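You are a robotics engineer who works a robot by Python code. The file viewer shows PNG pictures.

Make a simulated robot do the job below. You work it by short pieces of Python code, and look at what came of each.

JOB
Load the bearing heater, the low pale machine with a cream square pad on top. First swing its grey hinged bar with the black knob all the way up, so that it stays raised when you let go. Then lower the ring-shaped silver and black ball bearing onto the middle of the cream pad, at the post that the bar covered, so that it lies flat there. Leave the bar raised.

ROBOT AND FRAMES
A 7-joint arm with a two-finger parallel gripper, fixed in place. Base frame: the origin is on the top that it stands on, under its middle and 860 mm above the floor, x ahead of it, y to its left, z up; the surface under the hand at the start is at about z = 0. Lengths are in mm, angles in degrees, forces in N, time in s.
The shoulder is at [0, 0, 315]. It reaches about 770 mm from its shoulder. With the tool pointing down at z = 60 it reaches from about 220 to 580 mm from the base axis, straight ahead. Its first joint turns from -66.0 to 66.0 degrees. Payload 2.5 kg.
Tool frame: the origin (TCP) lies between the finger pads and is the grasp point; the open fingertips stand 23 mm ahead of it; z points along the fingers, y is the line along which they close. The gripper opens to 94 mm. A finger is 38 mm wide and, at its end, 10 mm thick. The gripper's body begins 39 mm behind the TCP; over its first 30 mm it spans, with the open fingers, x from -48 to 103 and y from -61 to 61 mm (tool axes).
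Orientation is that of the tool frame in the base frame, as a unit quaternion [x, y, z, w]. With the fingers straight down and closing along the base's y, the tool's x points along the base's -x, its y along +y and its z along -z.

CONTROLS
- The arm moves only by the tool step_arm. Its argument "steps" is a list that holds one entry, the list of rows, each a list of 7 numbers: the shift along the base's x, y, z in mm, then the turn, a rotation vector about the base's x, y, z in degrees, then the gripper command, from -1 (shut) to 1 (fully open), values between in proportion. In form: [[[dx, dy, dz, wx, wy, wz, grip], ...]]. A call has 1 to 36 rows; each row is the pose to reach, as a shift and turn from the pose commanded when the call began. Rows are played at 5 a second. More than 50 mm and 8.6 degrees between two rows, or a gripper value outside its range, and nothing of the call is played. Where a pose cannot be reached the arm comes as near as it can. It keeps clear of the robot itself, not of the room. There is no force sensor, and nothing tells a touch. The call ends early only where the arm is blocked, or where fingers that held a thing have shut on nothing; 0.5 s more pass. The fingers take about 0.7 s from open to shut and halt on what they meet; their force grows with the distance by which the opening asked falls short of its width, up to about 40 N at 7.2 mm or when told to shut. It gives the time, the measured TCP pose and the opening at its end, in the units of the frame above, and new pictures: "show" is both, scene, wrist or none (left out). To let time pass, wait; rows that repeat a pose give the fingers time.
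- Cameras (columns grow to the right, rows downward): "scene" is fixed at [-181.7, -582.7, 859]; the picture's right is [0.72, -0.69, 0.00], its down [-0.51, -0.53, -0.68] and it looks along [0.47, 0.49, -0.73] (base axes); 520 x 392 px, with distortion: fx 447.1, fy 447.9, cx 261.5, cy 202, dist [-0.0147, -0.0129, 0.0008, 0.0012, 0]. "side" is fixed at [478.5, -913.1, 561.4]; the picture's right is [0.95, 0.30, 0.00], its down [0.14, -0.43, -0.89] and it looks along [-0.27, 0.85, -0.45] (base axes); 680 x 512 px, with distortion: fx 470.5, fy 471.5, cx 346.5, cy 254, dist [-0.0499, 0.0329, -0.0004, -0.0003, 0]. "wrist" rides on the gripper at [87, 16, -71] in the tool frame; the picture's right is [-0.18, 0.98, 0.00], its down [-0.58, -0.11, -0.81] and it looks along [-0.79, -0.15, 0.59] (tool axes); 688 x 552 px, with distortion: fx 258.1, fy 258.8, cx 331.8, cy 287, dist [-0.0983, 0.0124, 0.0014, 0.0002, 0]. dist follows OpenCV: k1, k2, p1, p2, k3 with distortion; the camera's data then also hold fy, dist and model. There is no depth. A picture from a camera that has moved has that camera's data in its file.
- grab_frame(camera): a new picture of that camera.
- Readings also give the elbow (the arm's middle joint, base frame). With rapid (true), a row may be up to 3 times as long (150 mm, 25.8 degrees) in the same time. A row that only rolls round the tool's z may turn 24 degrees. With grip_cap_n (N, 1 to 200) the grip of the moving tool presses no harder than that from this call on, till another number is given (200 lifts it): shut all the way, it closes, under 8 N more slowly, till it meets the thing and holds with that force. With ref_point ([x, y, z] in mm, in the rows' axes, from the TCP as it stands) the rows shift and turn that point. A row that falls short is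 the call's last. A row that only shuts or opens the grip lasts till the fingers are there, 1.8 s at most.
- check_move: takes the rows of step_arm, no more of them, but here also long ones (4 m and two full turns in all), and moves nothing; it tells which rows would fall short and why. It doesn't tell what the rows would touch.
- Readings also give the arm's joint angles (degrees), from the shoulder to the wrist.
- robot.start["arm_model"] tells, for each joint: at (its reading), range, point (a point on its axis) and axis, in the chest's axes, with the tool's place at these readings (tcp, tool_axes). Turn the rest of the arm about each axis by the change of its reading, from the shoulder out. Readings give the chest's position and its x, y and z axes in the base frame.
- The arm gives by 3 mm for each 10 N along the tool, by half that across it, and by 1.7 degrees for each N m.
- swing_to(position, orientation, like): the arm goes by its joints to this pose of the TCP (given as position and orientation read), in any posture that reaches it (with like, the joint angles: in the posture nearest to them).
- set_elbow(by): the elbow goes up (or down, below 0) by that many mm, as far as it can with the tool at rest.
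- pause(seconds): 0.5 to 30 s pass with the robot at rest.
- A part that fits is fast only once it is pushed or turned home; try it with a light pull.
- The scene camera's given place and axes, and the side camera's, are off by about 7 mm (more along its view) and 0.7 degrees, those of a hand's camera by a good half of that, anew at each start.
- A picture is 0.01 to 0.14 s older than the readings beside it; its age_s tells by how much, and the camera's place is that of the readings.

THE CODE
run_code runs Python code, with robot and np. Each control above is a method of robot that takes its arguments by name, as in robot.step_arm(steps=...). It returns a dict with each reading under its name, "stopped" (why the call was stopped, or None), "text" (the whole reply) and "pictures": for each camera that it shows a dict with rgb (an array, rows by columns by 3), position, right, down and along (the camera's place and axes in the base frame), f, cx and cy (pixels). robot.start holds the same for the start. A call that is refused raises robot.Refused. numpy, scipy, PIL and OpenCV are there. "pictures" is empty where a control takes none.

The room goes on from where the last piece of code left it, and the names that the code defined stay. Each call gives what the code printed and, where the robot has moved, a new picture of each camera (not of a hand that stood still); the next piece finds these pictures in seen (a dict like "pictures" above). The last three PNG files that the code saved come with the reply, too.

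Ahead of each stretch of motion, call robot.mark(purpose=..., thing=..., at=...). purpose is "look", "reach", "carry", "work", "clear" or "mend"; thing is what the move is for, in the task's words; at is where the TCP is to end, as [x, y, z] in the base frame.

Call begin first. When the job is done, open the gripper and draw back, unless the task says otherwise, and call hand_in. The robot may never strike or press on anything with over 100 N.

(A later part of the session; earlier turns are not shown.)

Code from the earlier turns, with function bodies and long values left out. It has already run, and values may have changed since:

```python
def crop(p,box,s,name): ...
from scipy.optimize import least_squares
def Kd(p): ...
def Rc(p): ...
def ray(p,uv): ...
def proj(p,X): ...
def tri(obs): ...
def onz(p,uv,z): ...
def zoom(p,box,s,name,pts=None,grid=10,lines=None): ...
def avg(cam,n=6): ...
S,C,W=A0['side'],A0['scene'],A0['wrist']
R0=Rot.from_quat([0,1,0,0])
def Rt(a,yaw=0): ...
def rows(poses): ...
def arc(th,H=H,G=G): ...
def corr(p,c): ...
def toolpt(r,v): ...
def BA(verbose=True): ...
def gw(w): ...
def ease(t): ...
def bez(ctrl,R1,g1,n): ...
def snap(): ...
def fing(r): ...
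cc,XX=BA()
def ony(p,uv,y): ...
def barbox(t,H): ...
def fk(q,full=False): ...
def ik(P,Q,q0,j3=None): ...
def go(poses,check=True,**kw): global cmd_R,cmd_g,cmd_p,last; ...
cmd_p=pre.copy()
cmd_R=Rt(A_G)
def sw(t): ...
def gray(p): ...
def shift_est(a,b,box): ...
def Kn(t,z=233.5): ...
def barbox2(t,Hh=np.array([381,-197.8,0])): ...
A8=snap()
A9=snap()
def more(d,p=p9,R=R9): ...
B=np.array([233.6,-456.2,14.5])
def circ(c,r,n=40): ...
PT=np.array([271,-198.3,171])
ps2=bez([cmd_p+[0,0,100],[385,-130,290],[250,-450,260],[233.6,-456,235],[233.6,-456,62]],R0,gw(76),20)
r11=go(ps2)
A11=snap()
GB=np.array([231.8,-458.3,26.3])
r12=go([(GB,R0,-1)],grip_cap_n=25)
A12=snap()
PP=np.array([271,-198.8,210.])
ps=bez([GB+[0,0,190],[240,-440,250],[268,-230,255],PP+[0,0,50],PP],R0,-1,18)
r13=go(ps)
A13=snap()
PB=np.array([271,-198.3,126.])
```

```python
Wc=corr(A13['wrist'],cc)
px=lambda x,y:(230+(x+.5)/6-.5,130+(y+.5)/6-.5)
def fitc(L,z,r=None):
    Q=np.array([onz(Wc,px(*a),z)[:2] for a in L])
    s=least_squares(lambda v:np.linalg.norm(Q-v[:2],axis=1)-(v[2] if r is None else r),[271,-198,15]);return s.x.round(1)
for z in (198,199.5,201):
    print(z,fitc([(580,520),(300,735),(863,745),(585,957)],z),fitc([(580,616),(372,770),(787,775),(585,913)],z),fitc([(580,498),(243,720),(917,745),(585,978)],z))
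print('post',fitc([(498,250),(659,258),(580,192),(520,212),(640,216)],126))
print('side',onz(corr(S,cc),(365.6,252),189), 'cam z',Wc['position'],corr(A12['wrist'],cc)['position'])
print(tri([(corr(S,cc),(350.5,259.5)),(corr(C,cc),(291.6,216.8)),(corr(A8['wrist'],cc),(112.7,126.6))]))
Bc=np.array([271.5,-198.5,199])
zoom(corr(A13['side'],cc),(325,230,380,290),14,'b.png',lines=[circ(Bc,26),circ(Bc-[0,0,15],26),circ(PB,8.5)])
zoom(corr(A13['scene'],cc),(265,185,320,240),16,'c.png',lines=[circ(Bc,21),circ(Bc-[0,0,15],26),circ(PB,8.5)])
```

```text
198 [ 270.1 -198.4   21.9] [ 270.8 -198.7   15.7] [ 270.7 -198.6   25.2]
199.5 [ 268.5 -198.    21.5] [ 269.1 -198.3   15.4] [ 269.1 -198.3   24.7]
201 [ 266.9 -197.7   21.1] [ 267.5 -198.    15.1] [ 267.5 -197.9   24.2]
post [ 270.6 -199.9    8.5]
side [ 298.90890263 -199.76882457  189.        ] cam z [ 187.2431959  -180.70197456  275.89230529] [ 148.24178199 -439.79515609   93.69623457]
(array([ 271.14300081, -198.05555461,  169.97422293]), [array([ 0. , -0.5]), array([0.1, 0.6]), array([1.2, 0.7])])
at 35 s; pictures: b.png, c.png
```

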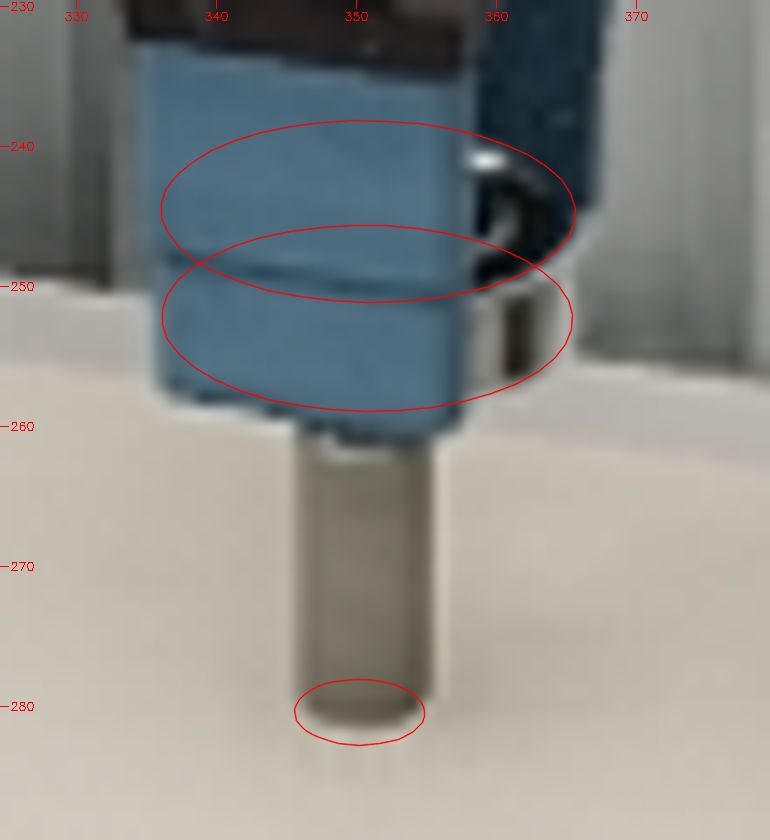

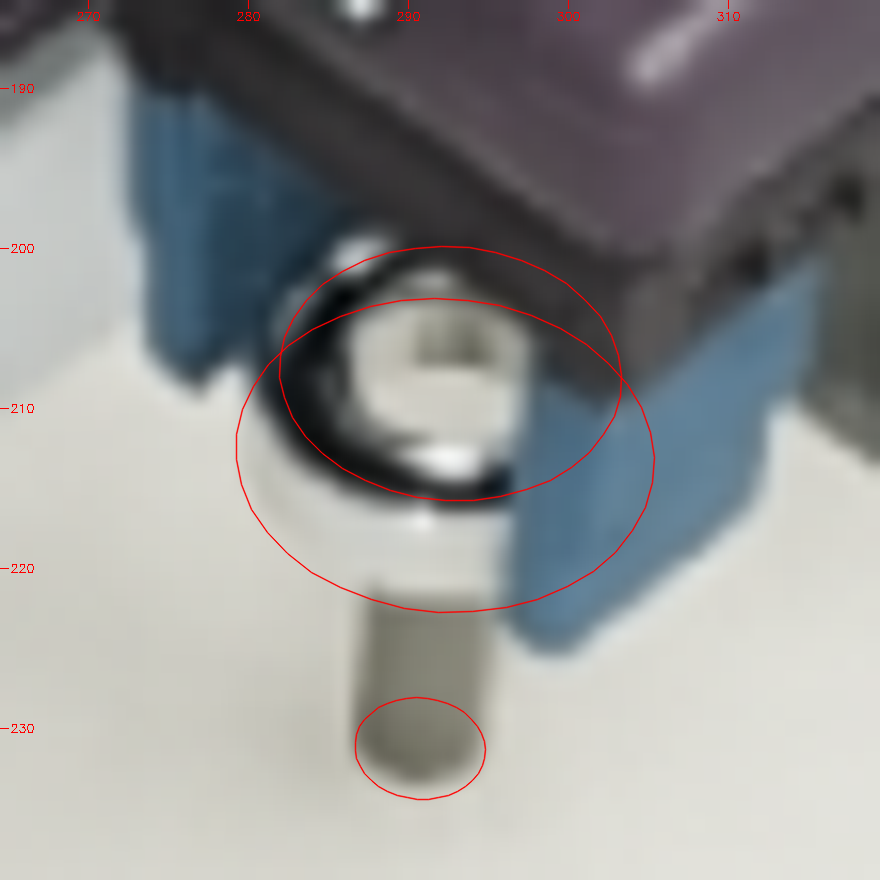

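```python
PE=np.array([270.8,-199.7,152.6])
r14=go(bez([[270.8,-199.7,205],[270.8,-199.7,195],PE],R0,-1,10))
A14=snap()
zoom(corr(A14['wrist'],cc),(230,150,420,330),6,'a.png')
Bc=np.array([271.3,-198.3,141.5])
zoom(corr(A14['side'],cc),(320,245,390,305),14,'b.png',lines=[circ(Bc-[0,0,15],26)])
zoom(corr(A14['scene'],cc),(260,195,325,255),15,'c.png',lines=[circ(Bc-[0,0,15],26)])
```

```text
time: 36.7
position: [272.0, -200.3, 154.1]
orientation: [0.0, 1.0, -0.002, -0.001]
width: 50.4
joint angles: [26.0, 27.8, -11.9, 122.3, 10.5, 30.9, -45.6]
elbow: [143.2, -76.8, 566.0]
at 37 s; pictures: scene, wrist, side, a.png, b.png, c.png
```

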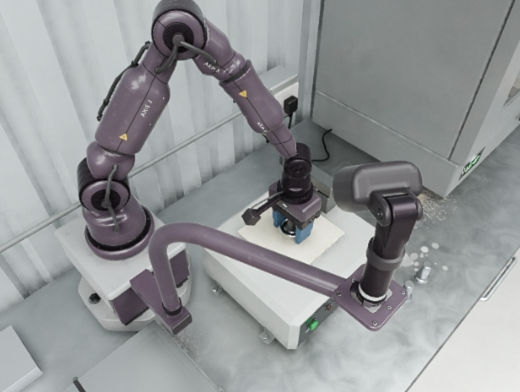

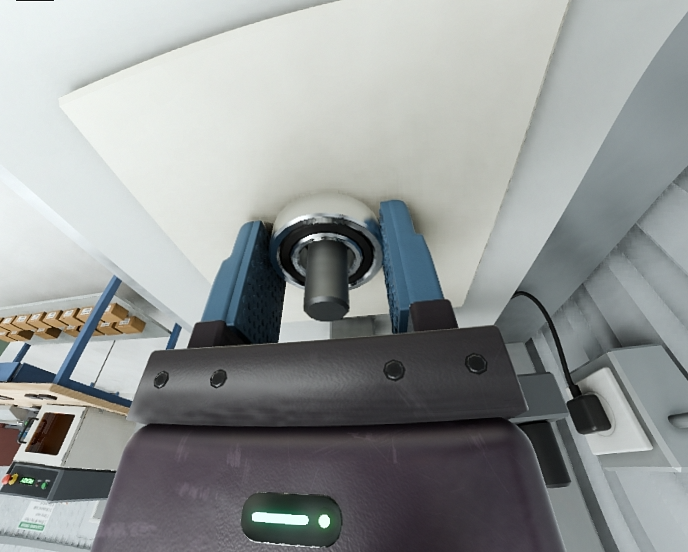

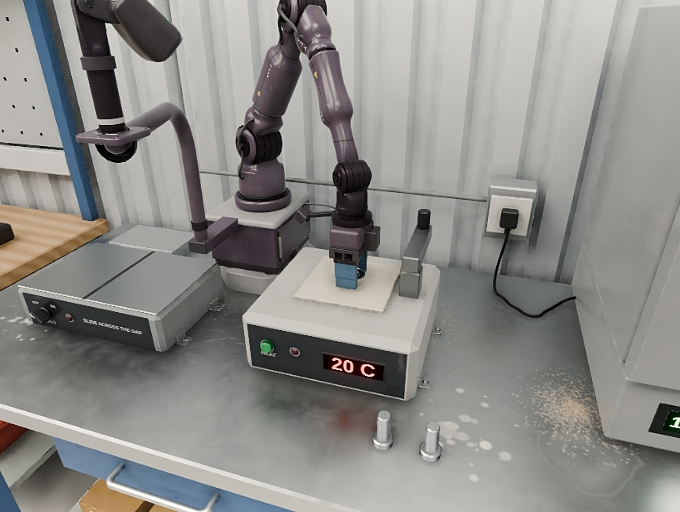

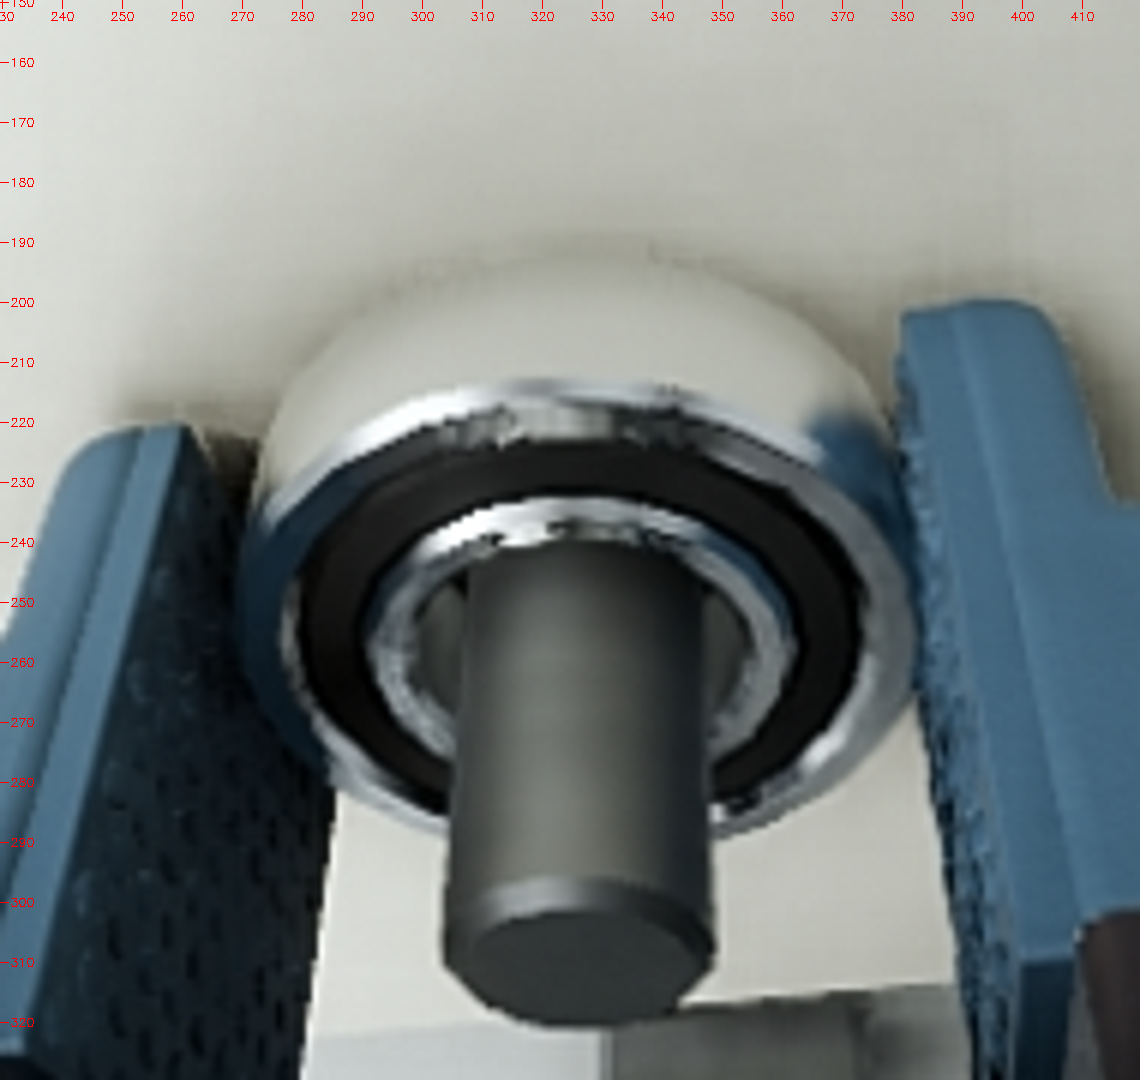

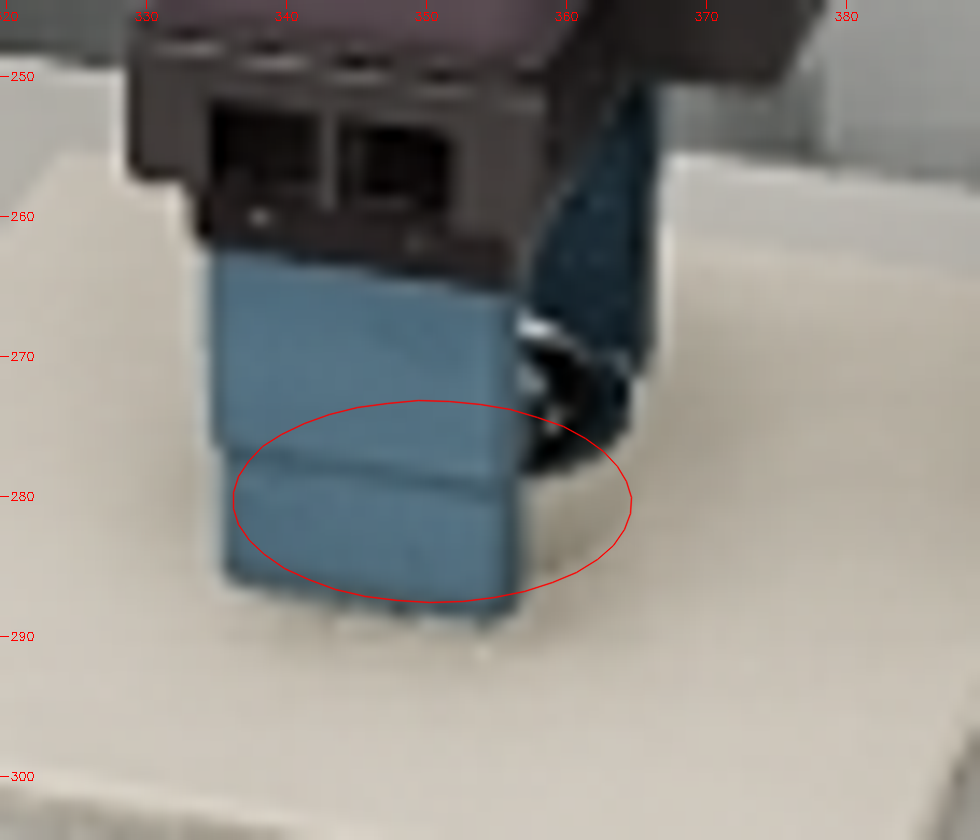

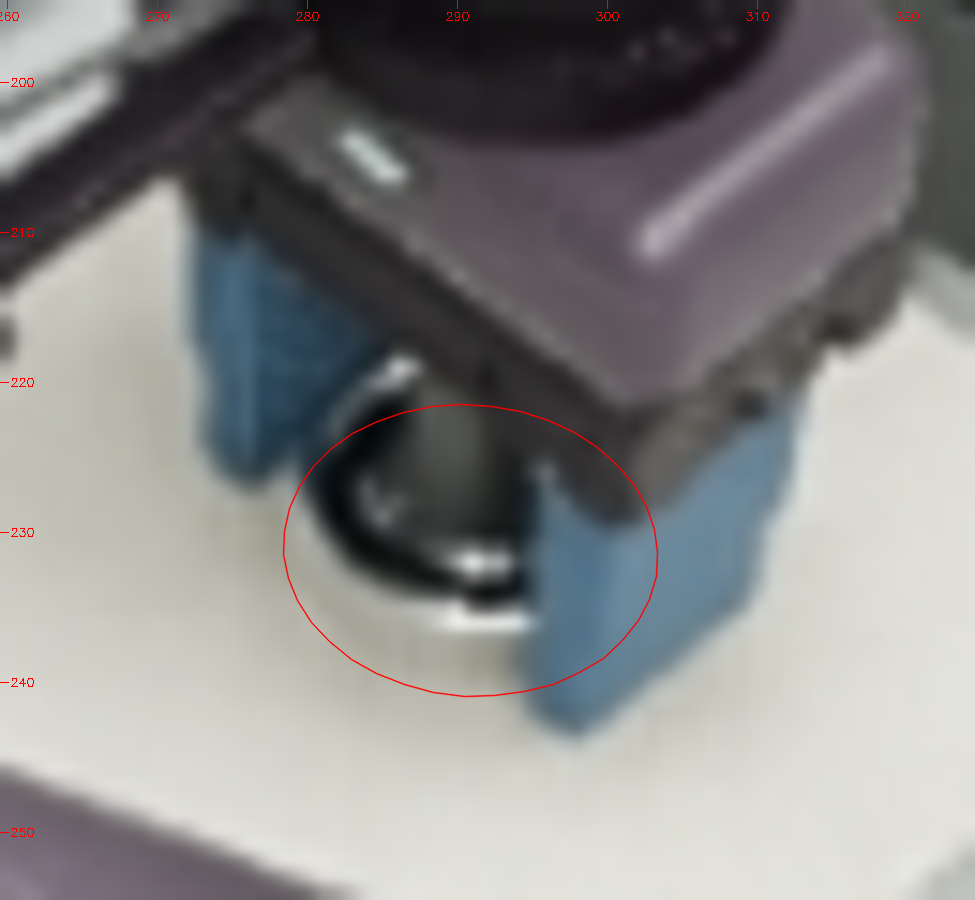

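```python
UP=np.array([275,-199.7,320.])
robot.mark(purpose='clear',thing='ball bearing',at=UP.tolist())
go([(PE,R0,gw(76))])
A15=snap()
r16=go(bez([UP],R0,1.0,8))
A16=snap()
print('bearing shift at release',shift_est(A14['scene'],A15['scene'],(281,229,293,237)))
print('knob shift',shift_est(A11['side'],A16['side'],(412,204,436,234)))
zoom(corr(A16['side'],cc),(285,200,445,320),7,'a.png')
zoom(corr(A16['scene'],cc),(240,130,350,260),8,'b.png')
zoom(corr(A16['wrist'],cc),(270,70,390,180),8,'c.png',lines=[circ([271,-198.8,142],21.5)])
```

```text
time: 37.2
position: [271.0, -200.7, 153.0]
orientation: [0.0, 1.0, -0.002, 0.0]
width: 75.2
joint angles: [26.0, 27.9, -11.8, 122.3, 10.6, 30.7, -45.7]
elbow: [145.9, -75.7, 570.0]

time: 39.2
position: [276.9, -199.5, 317.7]
orientation: [0.0, 1.0, -0.001, -0.001]
width: 94.1
joint angles: [21.4, 7.3, -15.5, 111.7, 2.1, 61.3, -37.8]
elbow: [58.4, -31.3, 609.3]

bearing shift at release [-0.19 -0.03]
knob shift [ 0.   -0.04]
at 39 s; pictures: scene, wrist, side, a.png, b.png, c.png
```

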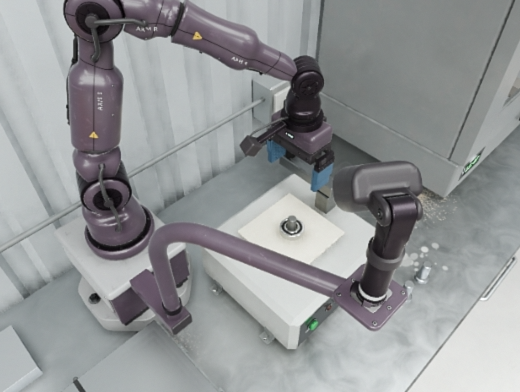

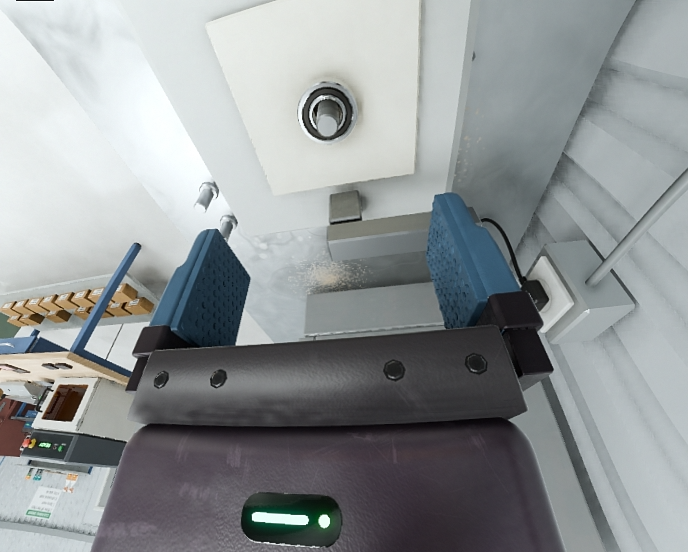

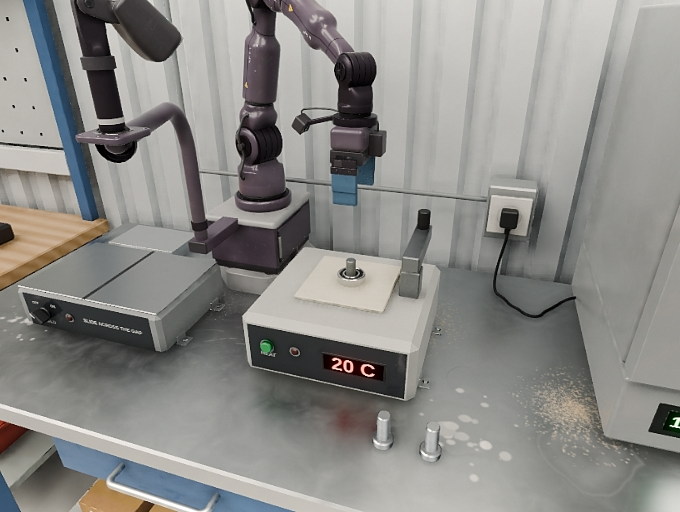

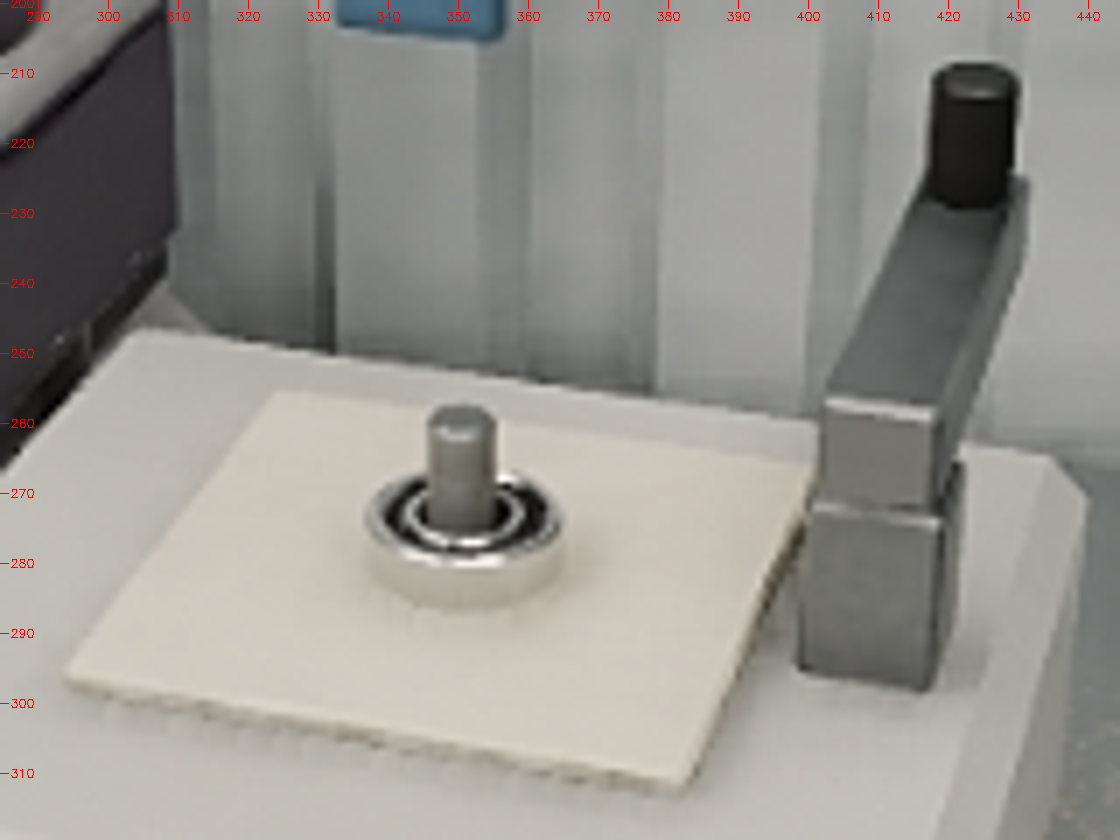

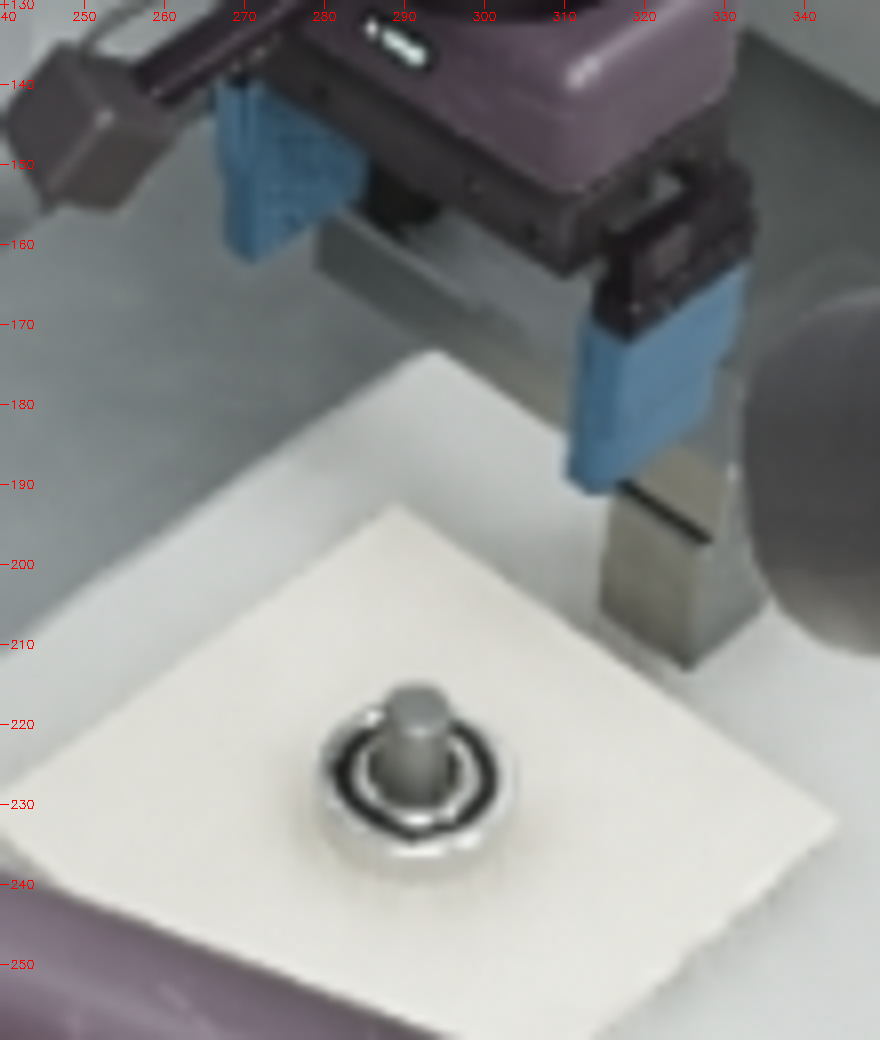

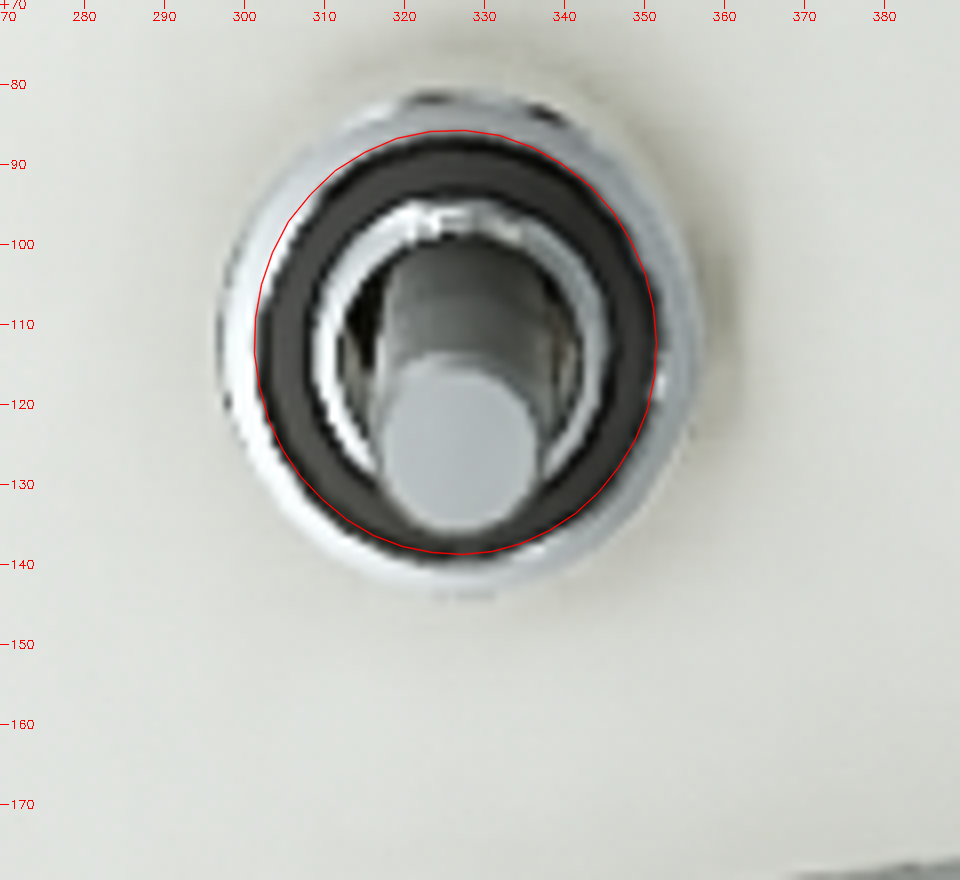

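Request:
hand_in()

```text
Handed in.
```

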